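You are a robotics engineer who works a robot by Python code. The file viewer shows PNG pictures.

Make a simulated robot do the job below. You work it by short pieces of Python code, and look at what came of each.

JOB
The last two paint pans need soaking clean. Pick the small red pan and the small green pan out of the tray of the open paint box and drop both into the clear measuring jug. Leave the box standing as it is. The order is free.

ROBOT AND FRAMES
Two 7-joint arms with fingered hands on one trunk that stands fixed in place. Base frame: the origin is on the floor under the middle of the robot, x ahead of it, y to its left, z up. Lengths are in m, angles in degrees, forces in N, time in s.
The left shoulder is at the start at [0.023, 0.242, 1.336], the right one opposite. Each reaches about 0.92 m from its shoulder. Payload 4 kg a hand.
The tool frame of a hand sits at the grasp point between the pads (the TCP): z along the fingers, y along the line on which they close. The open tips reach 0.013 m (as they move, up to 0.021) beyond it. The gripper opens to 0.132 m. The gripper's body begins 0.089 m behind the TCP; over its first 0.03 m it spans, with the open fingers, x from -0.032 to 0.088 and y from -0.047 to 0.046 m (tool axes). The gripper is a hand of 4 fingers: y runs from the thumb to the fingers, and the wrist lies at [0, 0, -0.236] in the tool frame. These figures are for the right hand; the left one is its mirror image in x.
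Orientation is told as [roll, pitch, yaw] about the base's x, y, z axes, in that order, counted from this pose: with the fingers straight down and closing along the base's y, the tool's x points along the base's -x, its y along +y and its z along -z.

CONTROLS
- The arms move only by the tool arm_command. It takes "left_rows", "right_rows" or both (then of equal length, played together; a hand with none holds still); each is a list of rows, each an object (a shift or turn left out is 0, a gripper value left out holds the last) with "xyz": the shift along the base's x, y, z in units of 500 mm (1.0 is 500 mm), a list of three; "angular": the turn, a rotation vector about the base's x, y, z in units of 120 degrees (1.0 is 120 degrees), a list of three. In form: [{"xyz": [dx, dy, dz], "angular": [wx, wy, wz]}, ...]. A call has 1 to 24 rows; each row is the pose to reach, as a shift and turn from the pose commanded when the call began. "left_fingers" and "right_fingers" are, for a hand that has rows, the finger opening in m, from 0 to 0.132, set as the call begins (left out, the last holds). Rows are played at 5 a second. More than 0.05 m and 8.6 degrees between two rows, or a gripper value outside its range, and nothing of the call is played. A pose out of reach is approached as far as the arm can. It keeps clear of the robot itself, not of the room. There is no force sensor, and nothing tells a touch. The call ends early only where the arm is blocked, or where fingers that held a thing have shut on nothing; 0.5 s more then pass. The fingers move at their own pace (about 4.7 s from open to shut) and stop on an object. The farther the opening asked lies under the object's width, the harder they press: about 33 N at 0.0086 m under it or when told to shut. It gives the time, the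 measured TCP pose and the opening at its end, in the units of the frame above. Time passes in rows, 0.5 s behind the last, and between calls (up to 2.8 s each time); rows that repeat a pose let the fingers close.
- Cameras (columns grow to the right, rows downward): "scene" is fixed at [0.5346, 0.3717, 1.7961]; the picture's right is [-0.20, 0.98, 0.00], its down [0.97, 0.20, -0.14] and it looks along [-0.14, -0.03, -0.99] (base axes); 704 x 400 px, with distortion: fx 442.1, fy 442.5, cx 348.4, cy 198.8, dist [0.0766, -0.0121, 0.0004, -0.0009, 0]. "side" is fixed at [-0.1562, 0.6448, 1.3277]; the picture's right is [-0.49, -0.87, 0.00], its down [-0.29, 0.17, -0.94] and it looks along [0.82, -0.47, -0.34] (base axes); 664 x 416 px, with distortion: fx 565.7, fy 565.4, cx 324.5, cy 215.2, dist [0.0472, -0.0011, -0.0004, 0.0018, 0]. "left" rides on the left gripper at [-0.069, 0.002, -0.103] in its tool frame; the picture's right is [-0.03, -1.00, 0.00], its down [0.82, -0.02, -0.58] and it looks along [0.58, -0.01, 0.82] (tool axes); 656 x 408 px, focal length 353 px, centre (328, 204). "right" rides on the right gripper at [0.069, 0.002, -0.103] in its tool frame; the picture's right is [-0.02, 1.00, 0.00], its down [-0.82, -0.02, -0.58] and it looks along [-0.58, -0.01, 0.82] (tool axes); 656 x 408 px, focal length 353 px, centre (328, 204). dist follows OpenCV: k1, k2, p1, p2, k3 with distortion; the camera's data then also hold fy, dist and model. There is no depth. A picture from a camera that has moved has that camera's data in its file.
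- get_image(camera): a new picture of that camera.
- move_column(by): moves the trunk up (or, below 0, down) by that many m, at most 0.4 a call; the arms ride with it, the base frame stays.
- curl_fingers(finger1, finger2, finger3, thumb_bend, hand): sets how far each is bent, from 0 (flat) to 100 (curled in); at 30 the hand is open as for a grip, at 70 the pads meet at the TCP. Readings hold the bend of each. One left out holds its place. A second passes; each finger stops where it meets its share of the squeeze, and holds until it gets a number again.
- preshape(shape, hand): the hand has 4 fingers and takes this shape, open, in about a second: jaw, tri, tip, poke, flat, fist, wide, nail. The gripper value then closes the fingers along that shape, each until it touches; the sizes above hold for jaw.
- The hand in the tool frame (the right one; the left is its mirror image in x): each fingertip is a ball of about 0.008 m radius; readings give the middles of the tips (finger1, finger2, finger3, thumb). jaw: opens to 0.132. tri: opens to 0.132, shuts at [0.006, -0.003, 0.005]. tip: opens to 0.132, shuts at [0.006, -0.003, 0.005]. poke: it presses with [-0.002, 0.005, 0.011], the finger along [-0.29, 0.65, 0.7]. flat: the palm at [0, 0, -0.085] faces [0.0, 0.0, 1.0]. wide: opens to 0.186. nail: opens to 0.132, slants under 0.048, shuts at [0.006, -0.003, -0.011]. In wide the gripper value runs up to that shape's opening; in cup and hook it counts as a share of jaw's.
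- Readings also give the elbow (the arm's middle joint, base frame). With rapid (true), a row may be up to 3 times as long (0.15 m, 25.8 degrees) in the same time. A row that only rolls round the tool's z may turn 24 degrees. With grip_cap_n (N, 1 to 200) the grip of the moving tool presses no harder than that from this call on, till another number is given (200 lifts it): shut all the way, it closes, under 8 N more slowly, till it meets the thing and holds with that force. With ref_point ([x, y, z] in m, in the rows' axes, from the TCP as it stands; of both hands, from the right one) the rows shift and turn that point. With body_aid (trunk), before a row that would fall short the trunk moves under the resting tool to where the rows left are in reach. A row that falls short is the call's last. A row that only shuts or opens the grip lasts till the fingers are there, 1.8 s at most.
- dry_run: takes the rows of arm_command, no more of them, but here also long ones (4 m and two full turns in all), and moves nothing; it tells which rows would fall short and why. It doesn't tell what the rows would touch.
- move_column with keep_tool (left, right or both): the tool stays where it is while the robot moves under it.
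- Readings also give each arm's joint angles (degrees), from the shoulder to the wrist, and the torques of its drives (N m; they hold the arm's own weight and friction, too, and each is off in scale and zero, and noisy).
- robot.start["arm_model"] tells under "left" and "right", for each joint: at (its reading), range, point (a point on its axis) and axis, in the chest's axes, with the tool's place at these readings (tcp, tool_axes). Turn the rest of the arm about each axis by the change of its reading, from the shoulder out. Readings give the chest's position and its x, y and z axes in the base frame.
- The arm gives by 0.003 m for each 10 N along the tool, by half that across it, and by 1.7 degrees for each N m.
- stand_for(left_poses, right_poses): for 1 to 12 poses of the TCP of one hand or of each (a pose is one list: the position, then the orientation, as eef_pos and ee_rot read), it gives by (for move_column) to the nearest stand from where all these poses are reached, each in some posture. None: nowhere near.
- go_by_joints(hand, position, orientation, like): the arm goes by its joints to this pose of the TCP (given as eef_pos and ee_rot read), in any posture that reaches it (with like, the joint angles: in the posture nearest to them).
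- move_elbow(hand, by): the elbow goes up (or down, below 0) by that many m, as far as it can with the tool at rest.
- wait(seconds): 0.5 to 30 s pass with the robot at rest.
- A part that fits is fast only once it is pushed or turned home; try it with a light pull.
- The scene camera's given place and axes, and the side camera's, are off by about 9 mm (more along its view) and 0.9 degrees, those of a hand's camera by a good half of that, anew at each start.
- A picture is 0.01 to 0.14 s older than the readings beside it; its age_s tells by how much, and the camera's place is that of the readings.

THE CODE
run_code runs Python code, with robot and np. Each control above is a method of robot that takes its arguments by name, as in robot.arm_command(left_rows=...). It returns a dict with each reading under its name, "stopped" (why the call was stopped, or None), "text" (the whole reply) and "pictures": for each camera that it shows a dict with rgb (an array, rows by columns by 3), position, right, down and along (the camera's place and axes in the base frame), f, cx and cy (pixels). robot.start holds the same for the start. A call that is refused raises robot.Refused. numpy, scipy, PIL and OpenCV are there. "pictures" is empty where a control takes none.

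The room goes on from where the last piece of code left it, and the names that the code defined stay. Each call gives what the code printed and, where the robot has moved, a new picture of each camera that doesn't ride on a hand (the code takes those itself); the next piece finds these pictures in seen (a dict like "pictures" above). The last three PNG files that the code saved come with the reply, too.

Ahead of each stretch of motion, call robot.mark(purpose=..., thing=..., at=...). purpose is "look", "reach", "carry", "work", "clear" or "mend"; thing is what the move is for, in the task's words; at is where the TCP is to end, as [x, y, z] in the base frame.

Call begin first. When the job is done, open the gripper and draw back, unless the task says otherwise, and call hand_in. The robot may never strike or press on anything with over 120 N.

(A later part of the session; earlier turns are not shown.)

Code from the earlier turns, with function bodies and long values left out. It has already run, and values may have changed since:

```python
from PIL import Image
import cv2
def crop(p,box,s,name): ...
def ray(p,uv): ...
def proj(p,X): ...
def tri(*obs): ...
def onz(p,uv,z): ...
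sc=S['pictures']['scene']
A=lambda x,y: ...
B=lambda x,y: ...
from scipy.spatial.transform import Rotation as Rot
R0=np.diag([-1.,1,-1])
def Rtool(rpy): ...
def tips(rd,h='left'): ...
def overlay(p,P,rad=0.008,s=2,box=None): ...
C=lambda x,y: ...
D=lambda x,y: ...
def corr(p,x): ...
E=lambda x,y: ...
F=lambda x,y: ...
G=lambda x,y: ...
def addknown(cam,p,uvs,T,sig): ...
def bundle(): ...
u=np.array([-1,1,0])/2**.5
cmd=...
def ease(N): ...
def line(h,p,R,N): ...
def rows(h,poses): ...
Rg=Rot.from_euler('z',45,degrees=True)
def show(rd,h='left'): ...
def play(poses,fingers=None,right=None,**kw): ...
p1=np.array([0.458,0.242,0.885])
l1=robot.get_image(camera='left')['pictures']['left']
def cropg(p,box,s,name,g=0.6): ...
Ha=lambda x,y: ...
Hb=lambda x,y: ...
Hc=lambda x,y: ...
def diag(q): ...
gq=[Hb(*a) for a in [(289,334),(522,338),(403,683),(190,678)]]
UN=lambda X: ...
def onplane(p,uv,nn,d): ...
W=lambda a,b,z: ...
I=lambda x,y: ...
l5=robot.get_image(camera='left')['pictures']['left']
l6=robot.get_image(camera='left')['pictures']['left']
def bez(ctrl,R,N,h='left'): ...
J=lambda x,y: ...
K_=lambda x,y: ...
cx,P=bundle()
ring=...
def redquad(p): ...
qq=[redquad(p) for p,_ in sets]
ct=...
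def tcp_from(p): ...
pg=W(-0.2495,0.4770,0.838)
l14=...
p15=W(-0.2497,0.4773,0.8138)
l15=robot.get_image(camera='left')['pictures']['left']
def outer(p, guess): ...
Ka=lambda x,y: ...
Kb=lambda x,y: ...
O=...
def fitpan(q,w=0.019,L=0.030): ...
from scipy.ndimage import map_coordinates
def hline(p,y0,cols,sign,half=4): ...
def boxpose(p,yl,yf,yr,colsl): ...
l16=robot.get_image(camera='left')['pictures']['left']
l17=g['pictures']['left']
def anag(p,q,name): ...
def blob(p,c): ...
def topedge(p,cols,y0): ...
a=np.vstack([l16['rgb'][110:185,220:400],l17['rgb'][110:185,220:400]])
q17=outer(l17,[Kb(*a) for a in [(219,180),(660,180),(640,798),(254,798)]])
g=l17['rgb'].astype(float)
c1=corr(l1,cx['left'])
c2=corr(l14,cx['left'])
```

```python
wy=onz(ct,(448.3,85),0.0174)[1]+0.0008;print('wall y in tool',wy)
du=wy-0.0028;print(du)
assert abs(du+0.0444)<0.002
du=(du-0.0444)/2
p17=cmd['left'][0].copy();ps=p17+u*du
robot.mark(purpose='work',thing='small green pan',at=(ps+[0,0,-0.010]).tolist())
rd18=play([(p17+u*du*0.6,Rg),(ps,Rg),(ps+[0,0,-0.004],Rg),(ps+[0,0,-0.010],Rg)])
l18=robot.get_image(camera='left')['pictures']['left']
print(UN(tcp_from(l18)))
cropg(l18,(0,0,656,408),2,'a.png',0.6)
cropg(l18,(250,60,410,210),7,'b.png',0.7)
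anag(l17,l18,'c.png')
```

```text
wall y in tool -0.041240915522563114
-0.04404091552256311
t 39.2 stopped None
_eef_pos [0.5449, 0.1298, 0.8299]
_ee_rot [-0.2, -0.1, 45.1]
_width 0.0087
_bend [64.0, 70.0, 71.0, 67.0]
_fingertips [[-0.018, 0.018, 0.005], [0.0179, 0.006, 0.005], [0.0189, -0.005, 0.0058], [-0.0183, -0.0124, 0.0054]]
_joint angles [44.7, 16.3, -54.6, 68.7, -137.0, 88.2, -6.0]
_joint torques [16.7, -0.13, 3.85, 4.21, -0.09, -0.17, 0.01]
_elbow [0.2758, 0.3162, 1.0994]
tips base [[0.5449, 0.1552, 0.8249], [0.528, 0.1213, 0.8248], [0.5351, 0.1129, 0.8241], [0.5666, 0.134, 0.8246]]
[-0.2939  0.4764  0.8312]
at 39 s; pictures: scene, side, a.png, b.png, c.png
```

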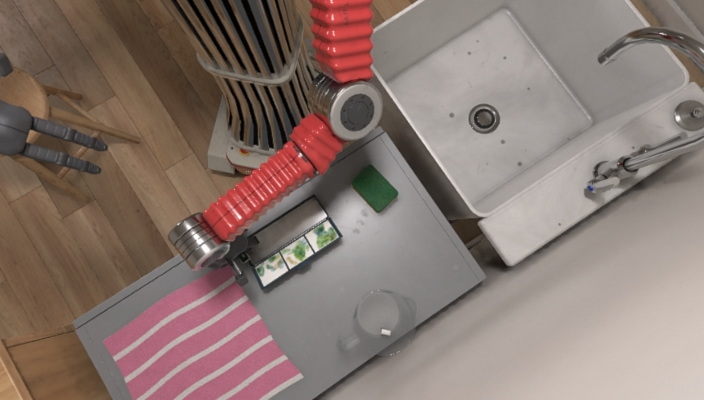

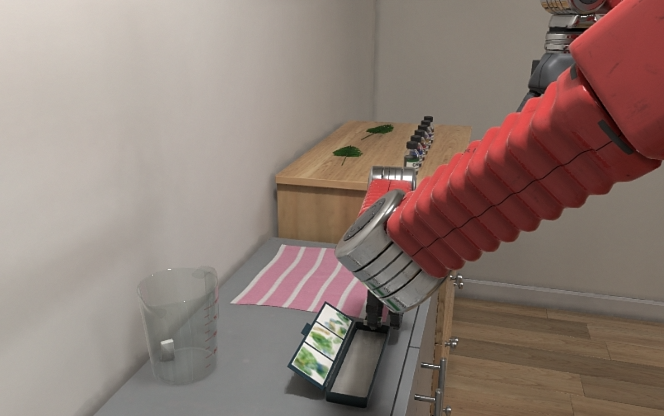

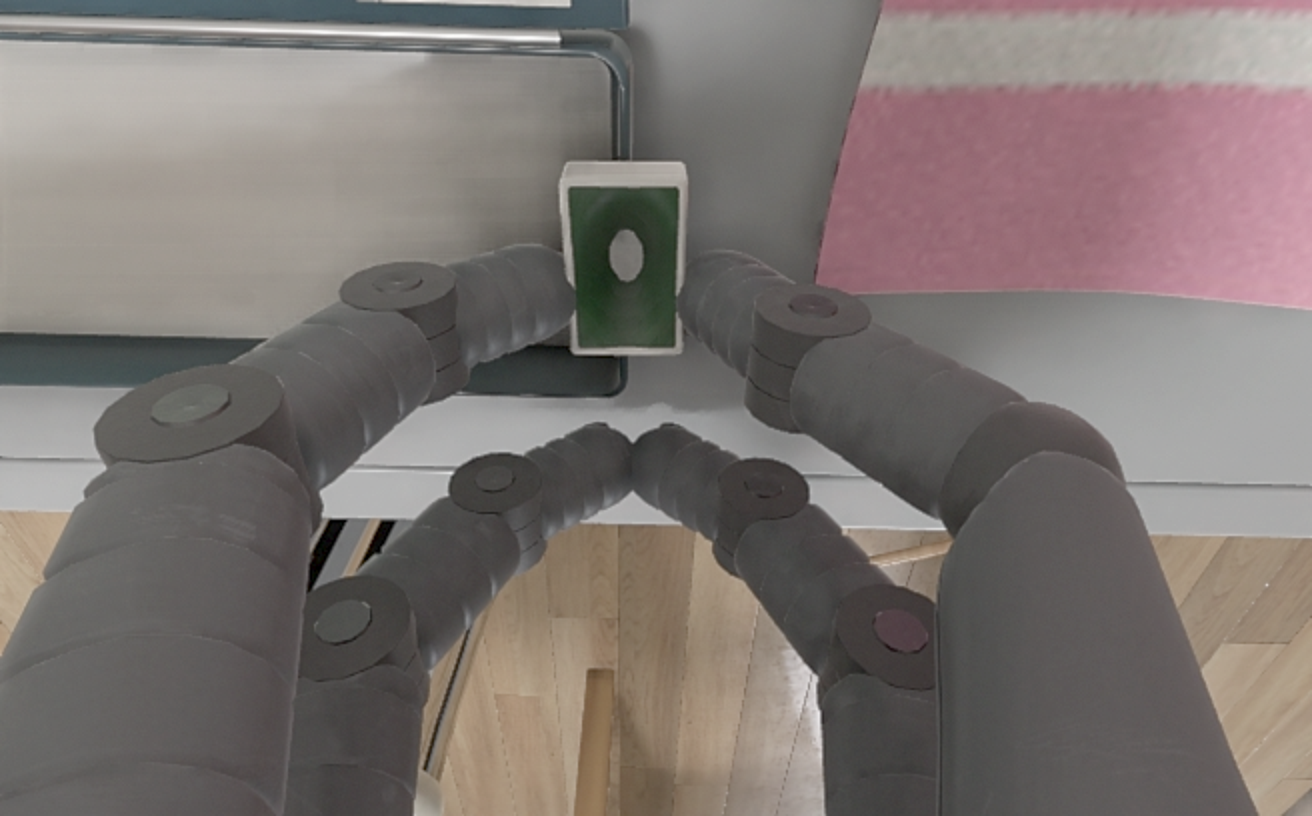

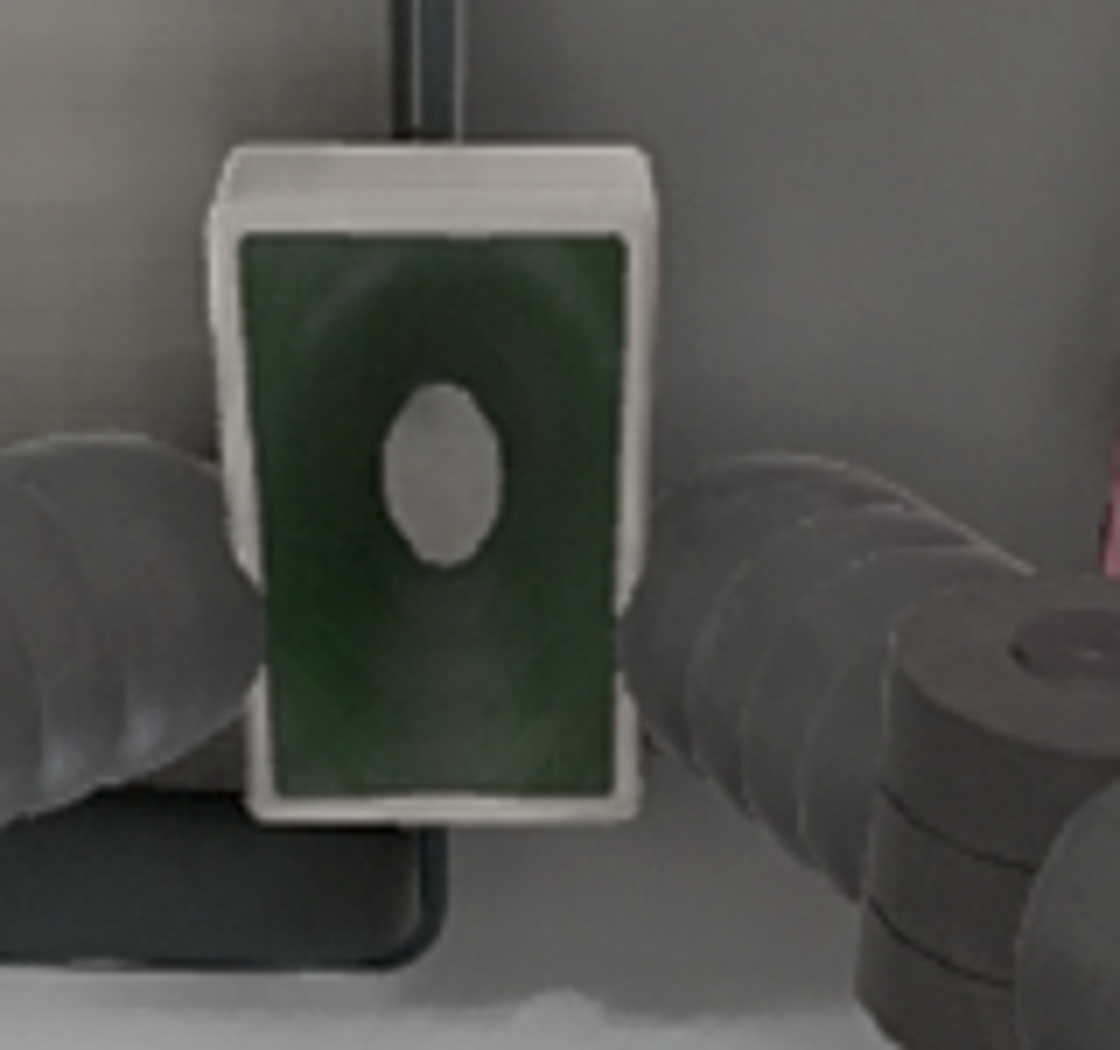

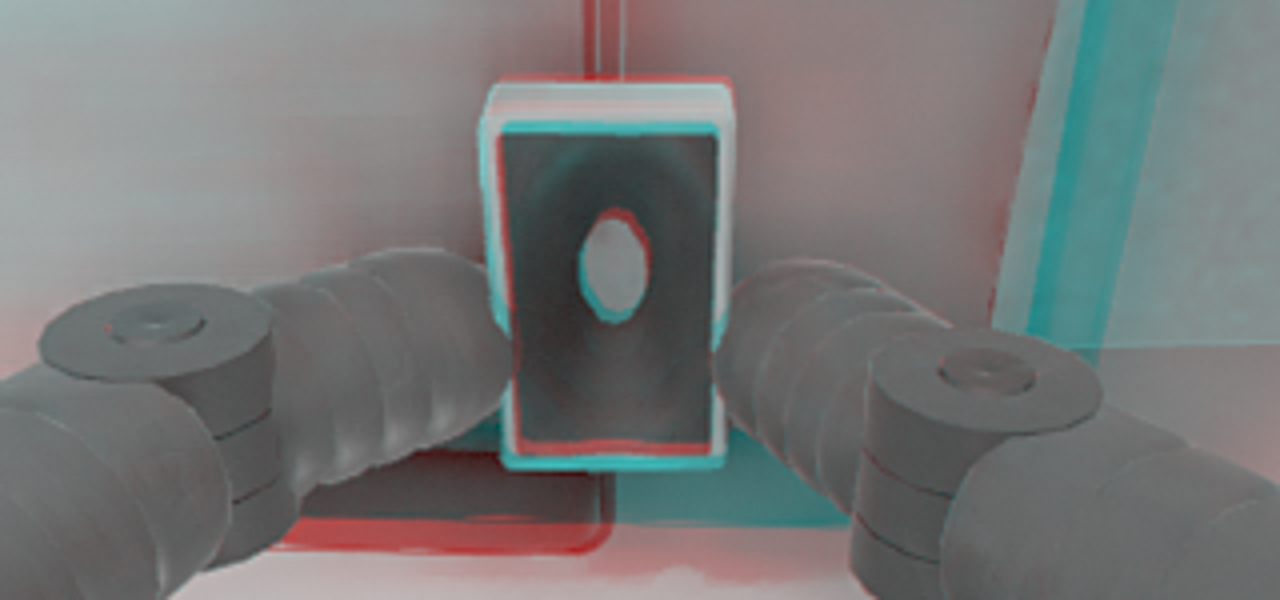

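```python
ps2=ps+[0,0,-0.0122]
robot.mark(purpose='work',thing='small green pan',at=ps2.tolist())
rd19=play([(ps2,Rg)])
l19=robot.get_image(camera='left')['pictures']['left']
for p in (l17,l18,l19): print(blob(p,(314,127)))
cropg(l19,(250,60,410,210),7,'b.png',0.7)
```

```text
t 39.7 stopped None
_eef_pos [0.5451, 0.1298, 0.8254]
_ee_rot [-0.1, -0.1, 45.1]
_width 0.0086
_bend [64.0, 70.0, 71.0, 67.0]
_fingertips [[-0.018, 0.018, 0.005], [0.0179, 0.006, 0.005], [0.0189, -0.005, 0.0058], [-0.0183, -0.0124, 0.0054]]
_joint angles [44.6, 16.2, -54.7, 68.2, -137.1, 87.7, -6.2]
_joint torques [17.76, -0.07, 4.43, 4.17, -0.05, -0.06, -0.07]
_elbow [0.2755, 0.3177, 1.1023]
tips base [[0.5451, 0.1553, 0.8204], [0.5282, 0.1214, 0.8204], [0.5353, 0.1129, 0.8196], [0.5668, 0.134, 0.8201]]
(array([314.4501, 124.8562]), np.float64(326.0625))
(array([313.211 , 127.7234]), np.float64(334.296875))
(array([313.2808, 132.3971]), np.float64(327.6875))
at 40 s; pictures: scene, side, b.png
```

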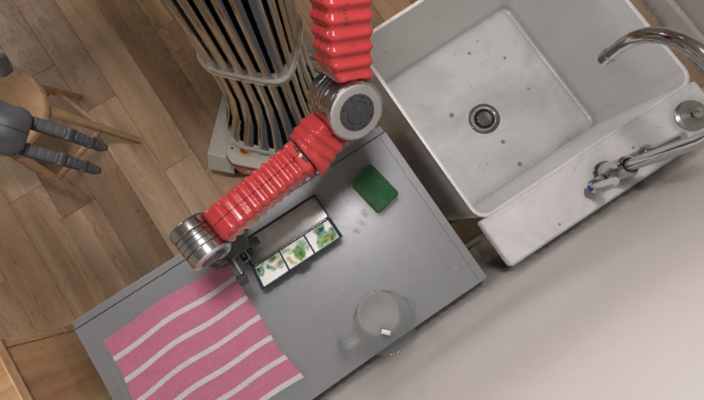

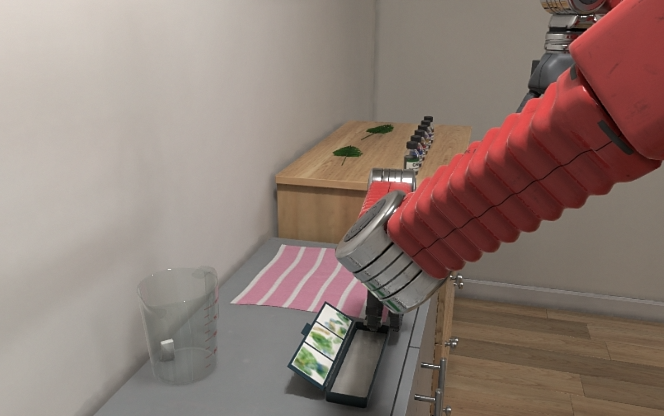

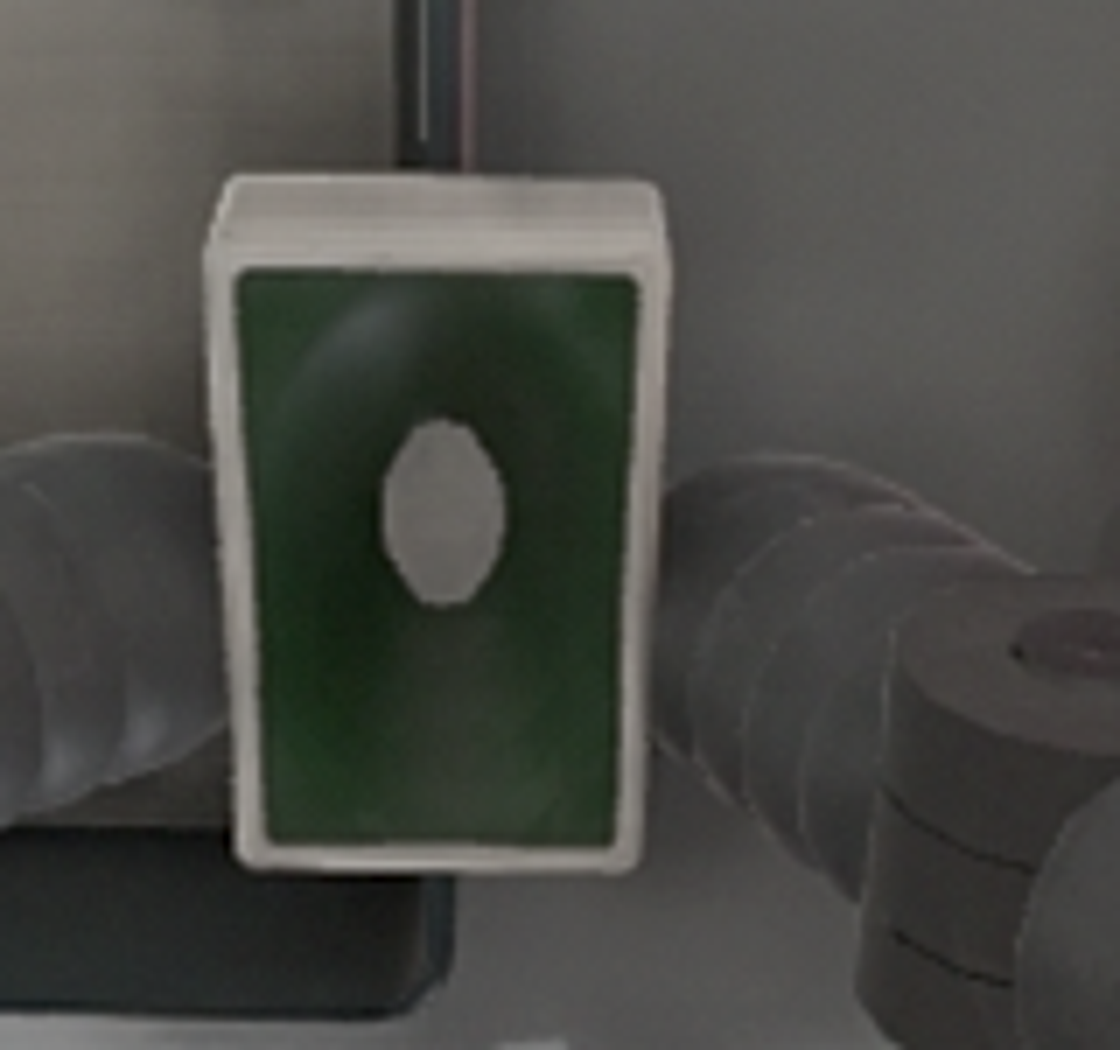

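```python
p20=ps2+[0,0,0.04]
robot.mark(purpose='carry',thing='small green pan',at=p20.tolist())
rd20=play([(ps2+[0,0,0.008*i],Rg) for i in range(1,6)],grip_cap_n=5)
l20=robot.get_image(camera='left')['pictures']['left']
for p in (l19,l20): print(blob(p,(314,131)))
cropg(l20,(250,60,410,210),7,'b.png',0.7)
anag(l19,l20,'c.png')
```

```text
t 41.1 stopped None
_eef_pos [0.5443, 0.1305, 0.8647]
_ee_rot [-0.2, 0.0, 45.1]
_width 0.0087
_bend [65.0, 71.0, 71.0, 66.0]
_fingertips [[-0.0182, 0.0175, 0.0052], [0.0179, 0.006, 0.005], [0.0189, -0.005, 0.0058], [-0.0169, -0.0142, 0.0052]]
_joint angles [45.7, 17.6, -52.7, 74.0, -136.1, 93.3, -4.6]
_joint torques [19.44, -0.08, 4.7, 4.34, -0.07, 0.07, -0.04]
_elbow [0.2789, 0.3241, 1.1036]
tips base [[0.5448, 0.1557, 0.8594], [0.5274, 0.122, 0.8597], [0.5345, 0.1136, 0.8589], [0.5663, 0.1324, 0.8595]]
(array([313.2894, 133.2331]), np.float64(353.546875))
(array([315.185 , 133.0647]), np.float64(348.40625))
at 41 s; pictures: scene, side, b.png, c.png
```

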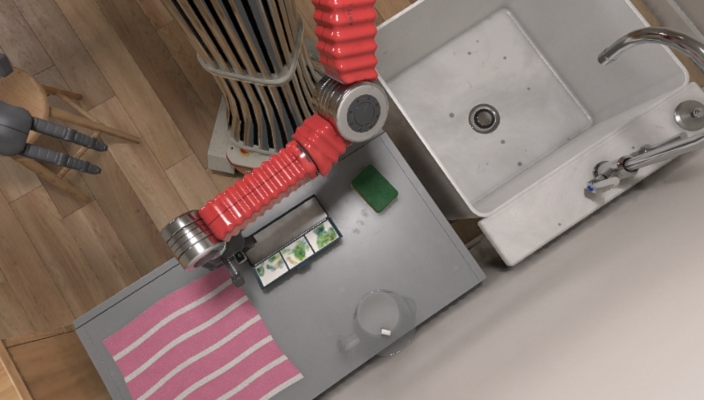

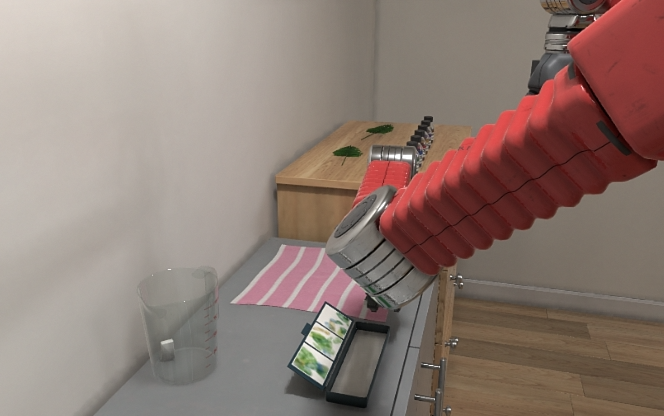

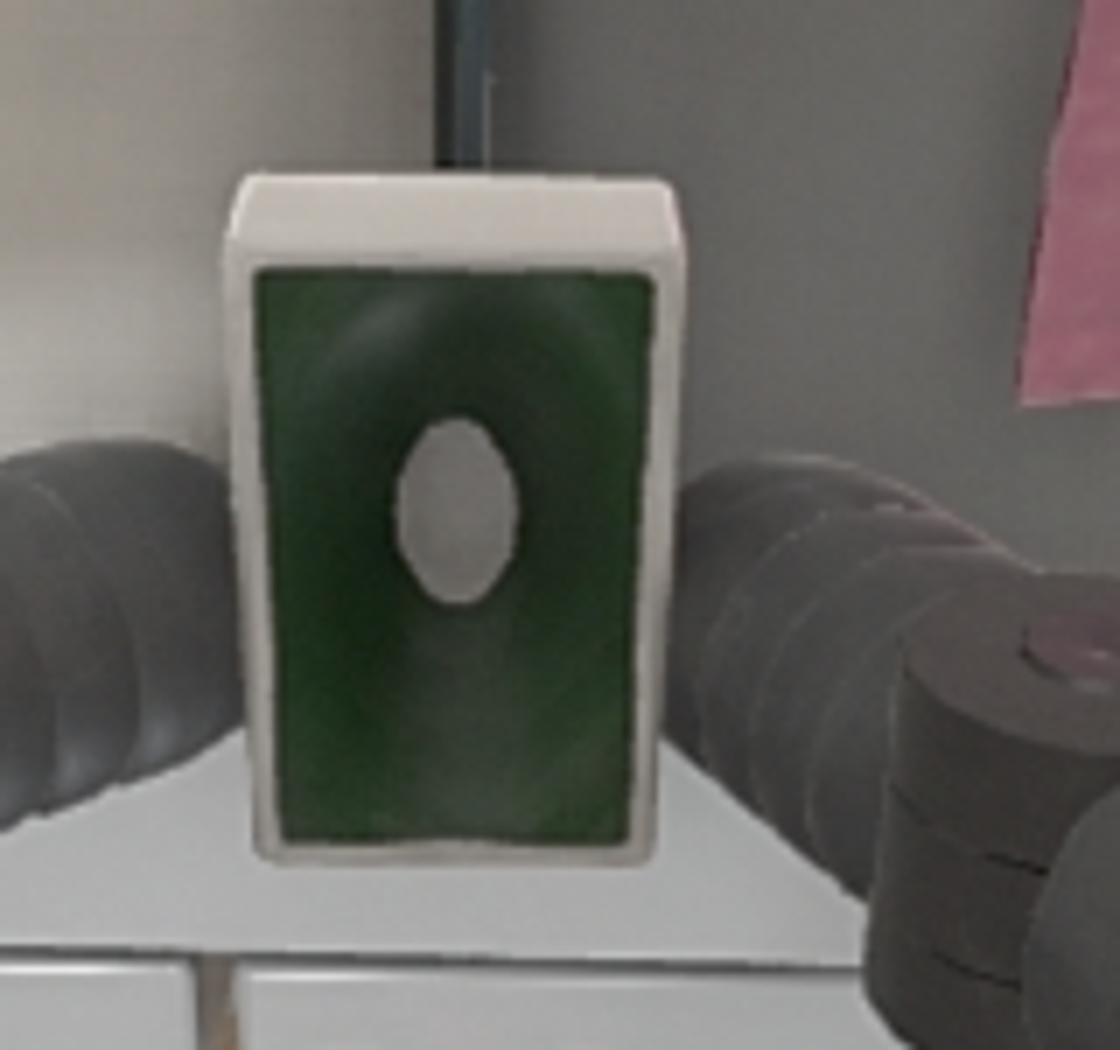

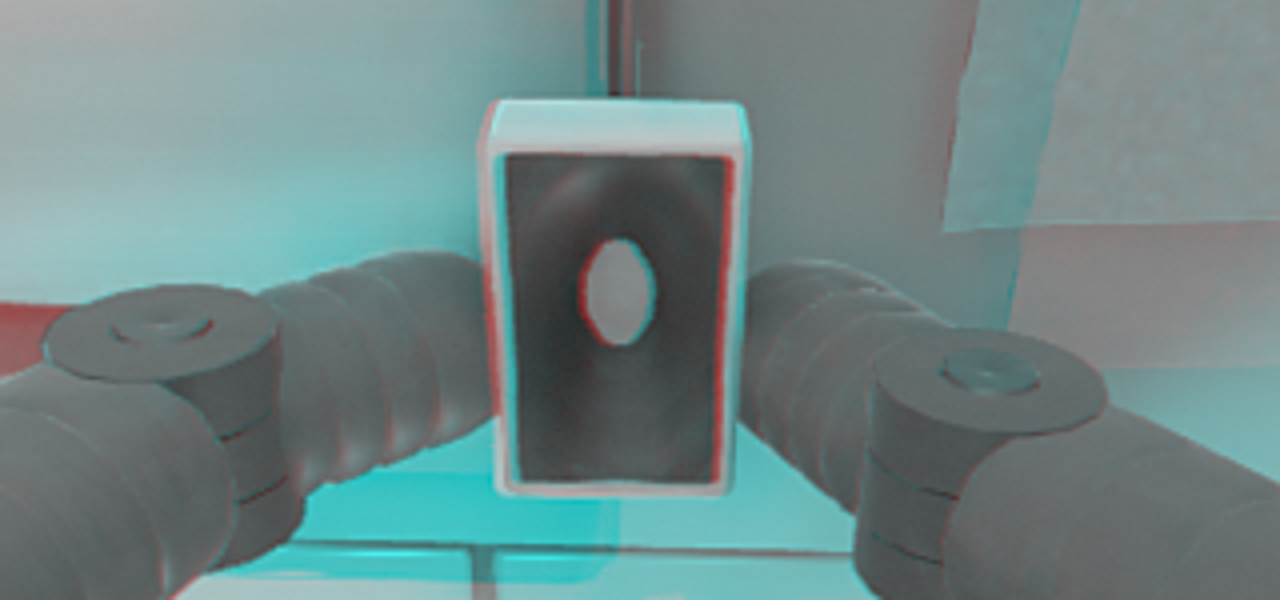

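```python
Rj3=Rot.from_rotvec(-u*np.radians(20))*Rg
pj3=W(-0.115,0.769,0.976)-Rj3.as_matrix()@R0@np.array([-0.0245,0.002,0.003])
path=bez([p20+[0,0,0.09],W(-0.17,0.64,1.025),pj3],Rj3,15)
print([UN(p).round(3).tolist() for p,_ in path],max(np.linalg.norm(a[0]-b[0]) for a,b in zip(path,path[1:])))
d=robot.dry_run(left_rows=rows('left',path))['text'];print(d)
if d.startswith('every row'):
    robot.mark(purpose='carry',thing='small green pan',at=pj3.tolist())
    rd21=play(path)
    l21=robot.get_image(camera='left')['pictures']['left']
    overlay(corr(l21,cx['left']),ring,rad=0.0005).save('a.png')
```

```text
[[-0.294, 0.477, 0.87], [-0.293, 0.478, 0.88], [-0.29, 0.482, 0.894], [-0.284, 0.491, 0.911], [-0.272, 0.506, 0.93], [-0.256, 0.528, 0.949], [-0.236, 0.556, 0.966], [-0.214, 0.588, 0.979], [-0.191, 0.622, 0.987], [-0.169, 0.656, 0.99], [-0.15, 0.686, 0.988], [-0.136, 0.711, 0.984], [-0.125, 0.729, 0.978], [-0.119, 0.741, 0.972], [-0.117, 0.745, 0.97]] 0.041903237450901194
every row is in reach
left fingertips at the last pose, as now bent (base frame): [[0.61, 0.469, 0.971], [0.594, 0.438, 0.958], [0.602, 0.43, 0.959], [0.632, 0.447, 0.971]]
t 44.6 stopped None
_eef_pos [0.6086, 0.4426, 0.9709]
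_ee_rot [0.1, -20.2, 44.8]
_width 0.0087
_bend [65.0, 71.0, 71.0, 66.0]
_fingertips [[-0.0182, 0.0175, 0.0052], [0.0179, 0.006, 0.005], [0.0189, -0.005, 0.0058], [-0.0169, -0.0142, 0.0052]]
_joint angles [52.1, 47.0, -50.9, 79.0, -135.0, 85.3, -22.6]
_joint torques [17.28, 6.52, 6.63, 2.94, -0.5, -0.22, 0.01]
_elbow [0.2385, 0.4815, 1.1913]
tips base [[0.6096, 0.4683, 0.9723], [0.5937, 0.4362, 0.96], [0.601, 0.428, 0.9589], [0.6311, 0.445, 0.9718]]
at 45 s; pictures: scene, side, a.png
```

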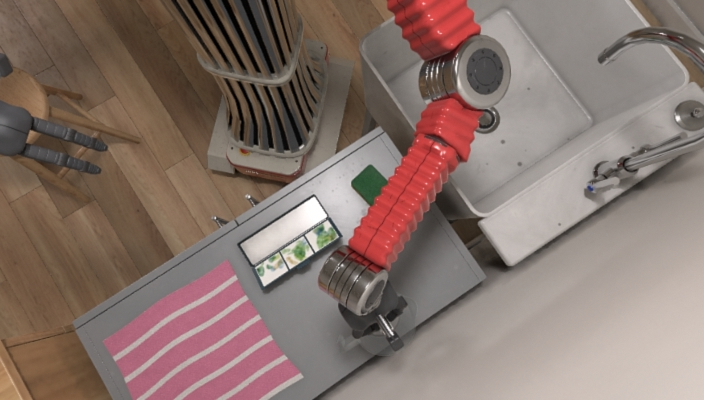

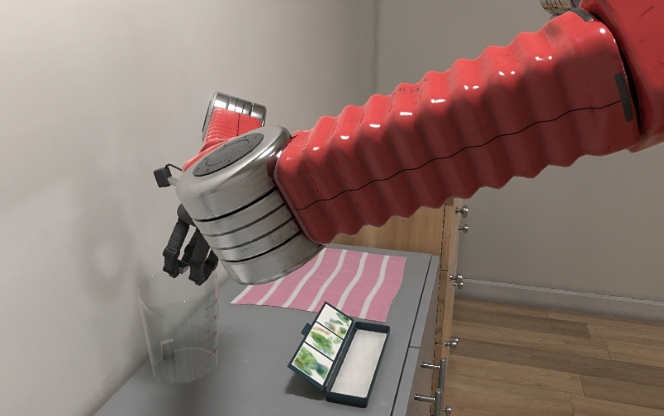

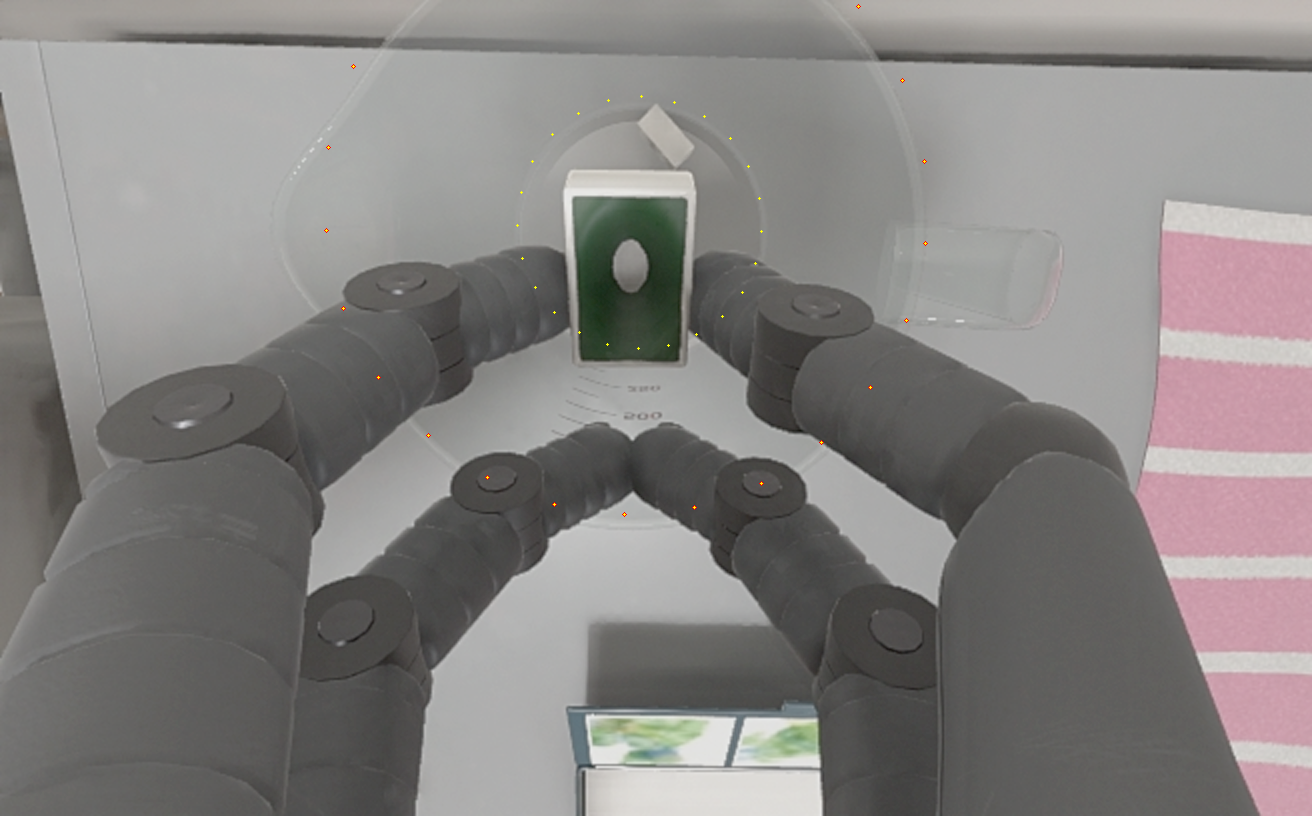

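```python
robot.mark(purpose='clear',thing='small green pan',at=pj3.tolist())
rd22=play([(pj3,Rj3)],0.04)
l22=robot.get_image(camera='left')['pictures']['left']
cropg(l22,(220,20,420,200),5,'a.png',0.8)
```

```text
t 46.3 stopped None
_eef_pos [0.609, 0.4435, 0.9701]
_ee_rot [0.1, -20.2, 44.8]
_width 0.0406
_bend [56.0, 58.0, 58.0, 58.0]
_fingertips [[-0.0182, 0.0312, 0.0055], [0.0184, 0.0275, 0.0054], [0.0176, -0.028, 0.0058], [-0.0186, -0.0287, 0.0045]]
_joint angles [52.1, 47.0, -50.9, 79.0, -135.0, 85.3, -22.5]
_joint torques [17.99, 6.02, 6.68, 2.78, -0.41, -0.16, -0.04]
_elbow [0.238, 0.4848, 1.1885]
tips base [[0.6005, 0.479, 0.9713], [0.5787, 0.4522, 0.9587], [0.6184, 0.4134, 0.9585], [0.6427, 0.4365, 0.9723]]
at 46 s; pictures: scene, side, a.png
```

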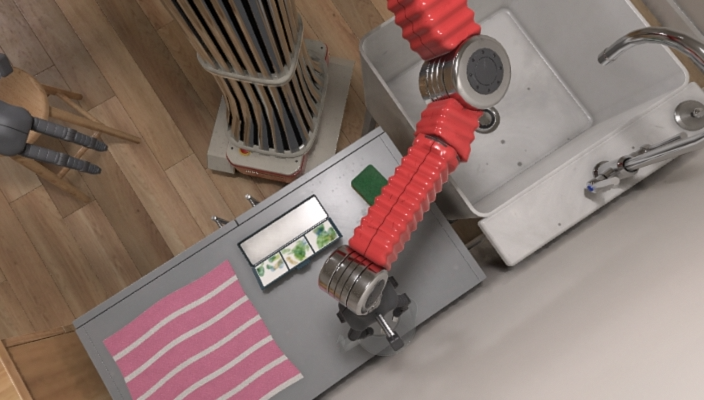

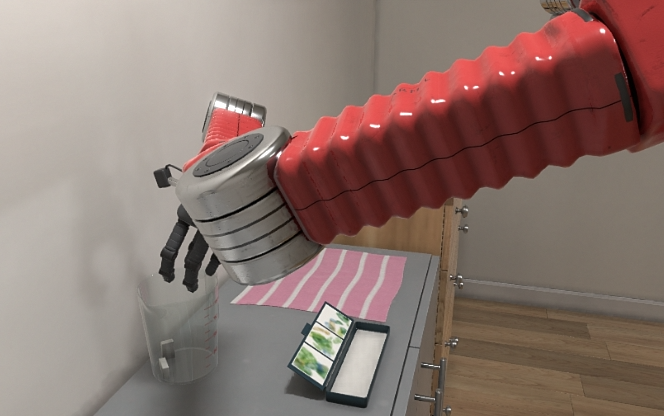

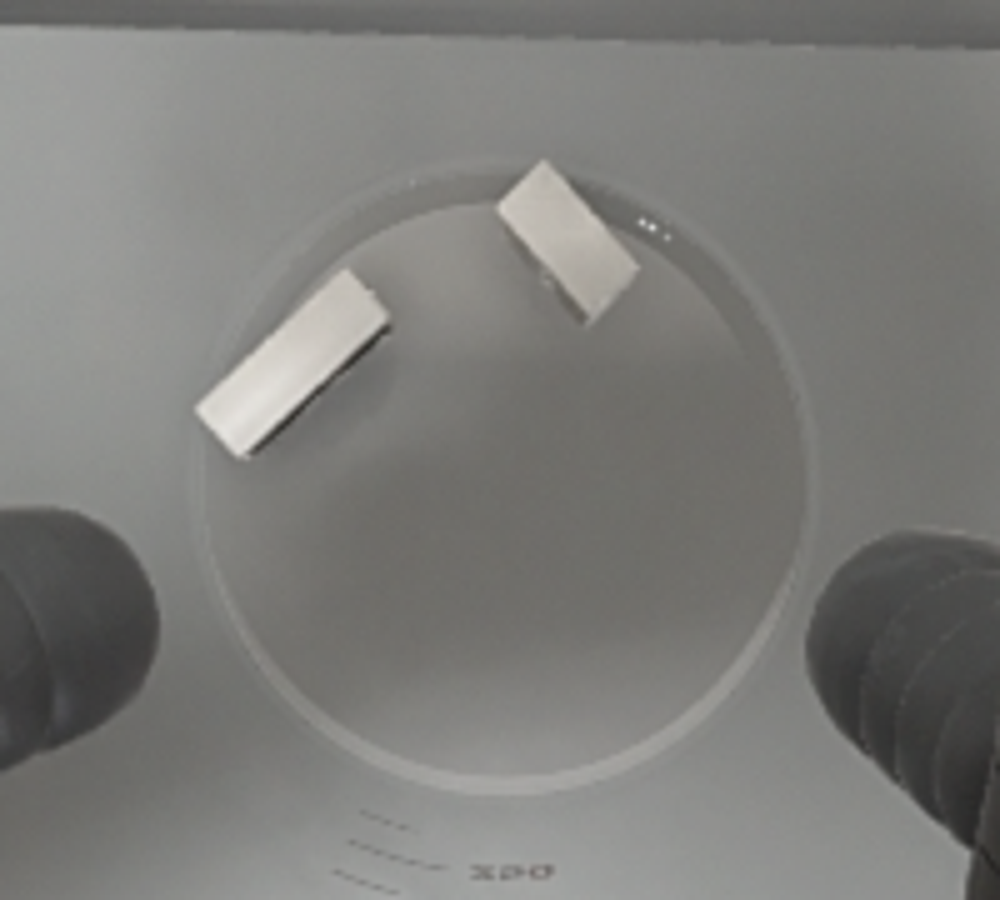

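```python
pe=np.array([0.44,0.38,1.09])
robot.mark(purpose='clear',thing='clear measuring jug',at=pe.tolist())
rd23=play(bez([pj3+[-0.04,-0.03,0.08],pe],Rg,12),0.132)
s23=robot.get_image(camera='scene')['pictures']['scene']
a=np.hstack([sc['rgb'][150:380,210:440],s23['rgb'][150:380,210:440]])
Image.fromarray(a).resize((1380,690),Image.BICUBIC).save('a.png')
```

```text
t 49.1 stopped None
_eef_pos [0.4391, 0.3809, 1.0885]
_ee_rot [-0.1, -0.2, 44.7]
_width 0.132
_bend [30.0, 29.0, 30.0, 30.0]
_fingertips [[-0.0184, 0.074, 0.0063], [0.018, 0.0742, 0.0052], [0.0181, -0.0743, 0.0056], [-0.0186, -0.0741, 0.0049]]
_joint angles [53.6, 65.4, -45.6, 111.1, -100.6, 104.0, -6.8]
_joint torques [13.35, 6.68, 7.34, 0.74, -0.01, 0.06, -0.07]
_elbow [0.1701, 0.5577, 1.255]
tips base [[0.4002, 0.4464, 1.0821], [0.3741, 0.421, 1.0831], [0.4785, 0.3154, 1.083], [0.5045, 0.3413, 1.0838]]
at 49 s; pictures: scene, side, a.png
```

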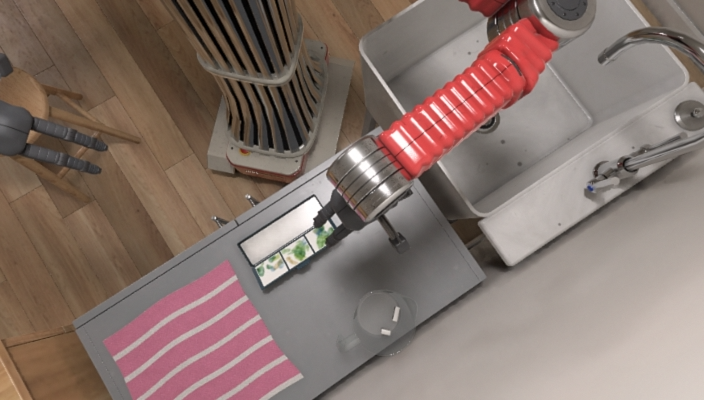

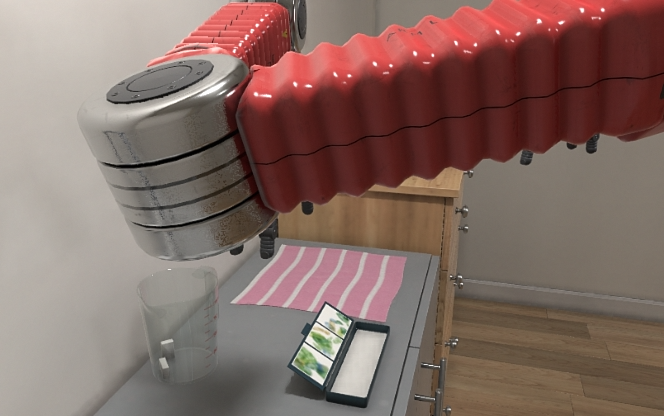

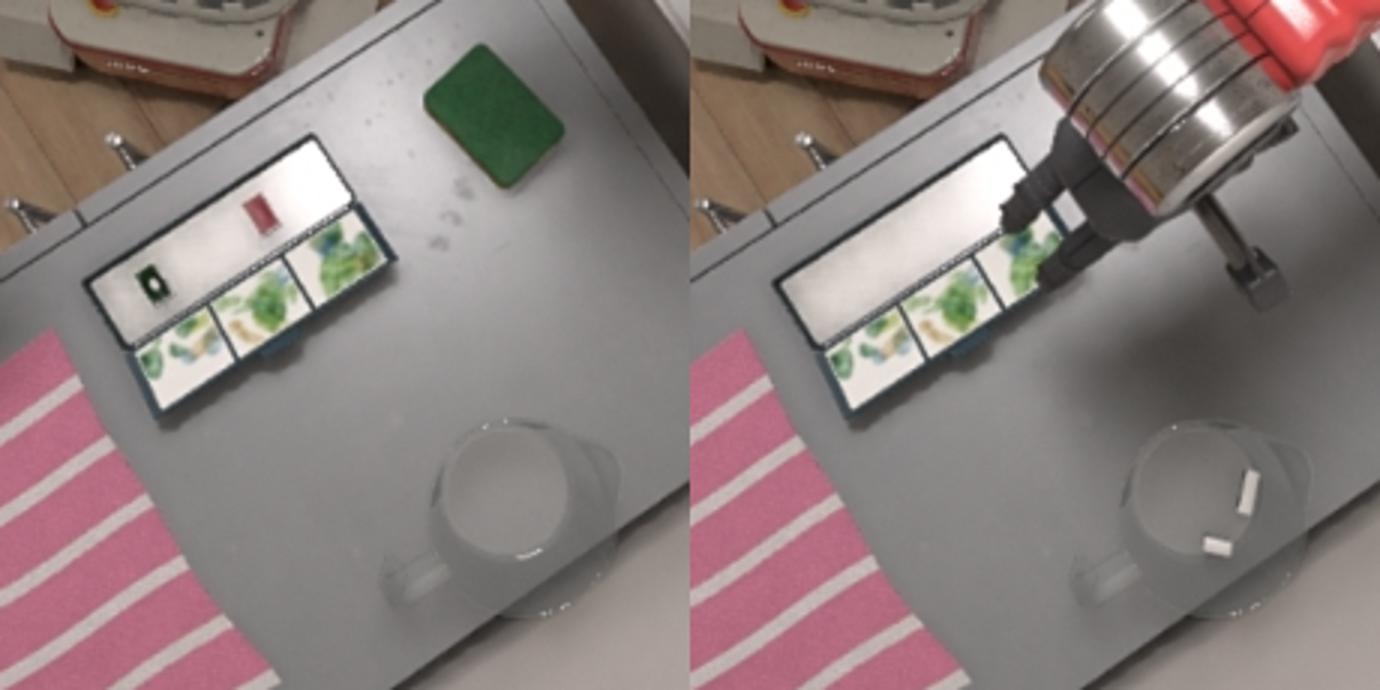

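Request:
hand_in()

```text
Handed in.
```

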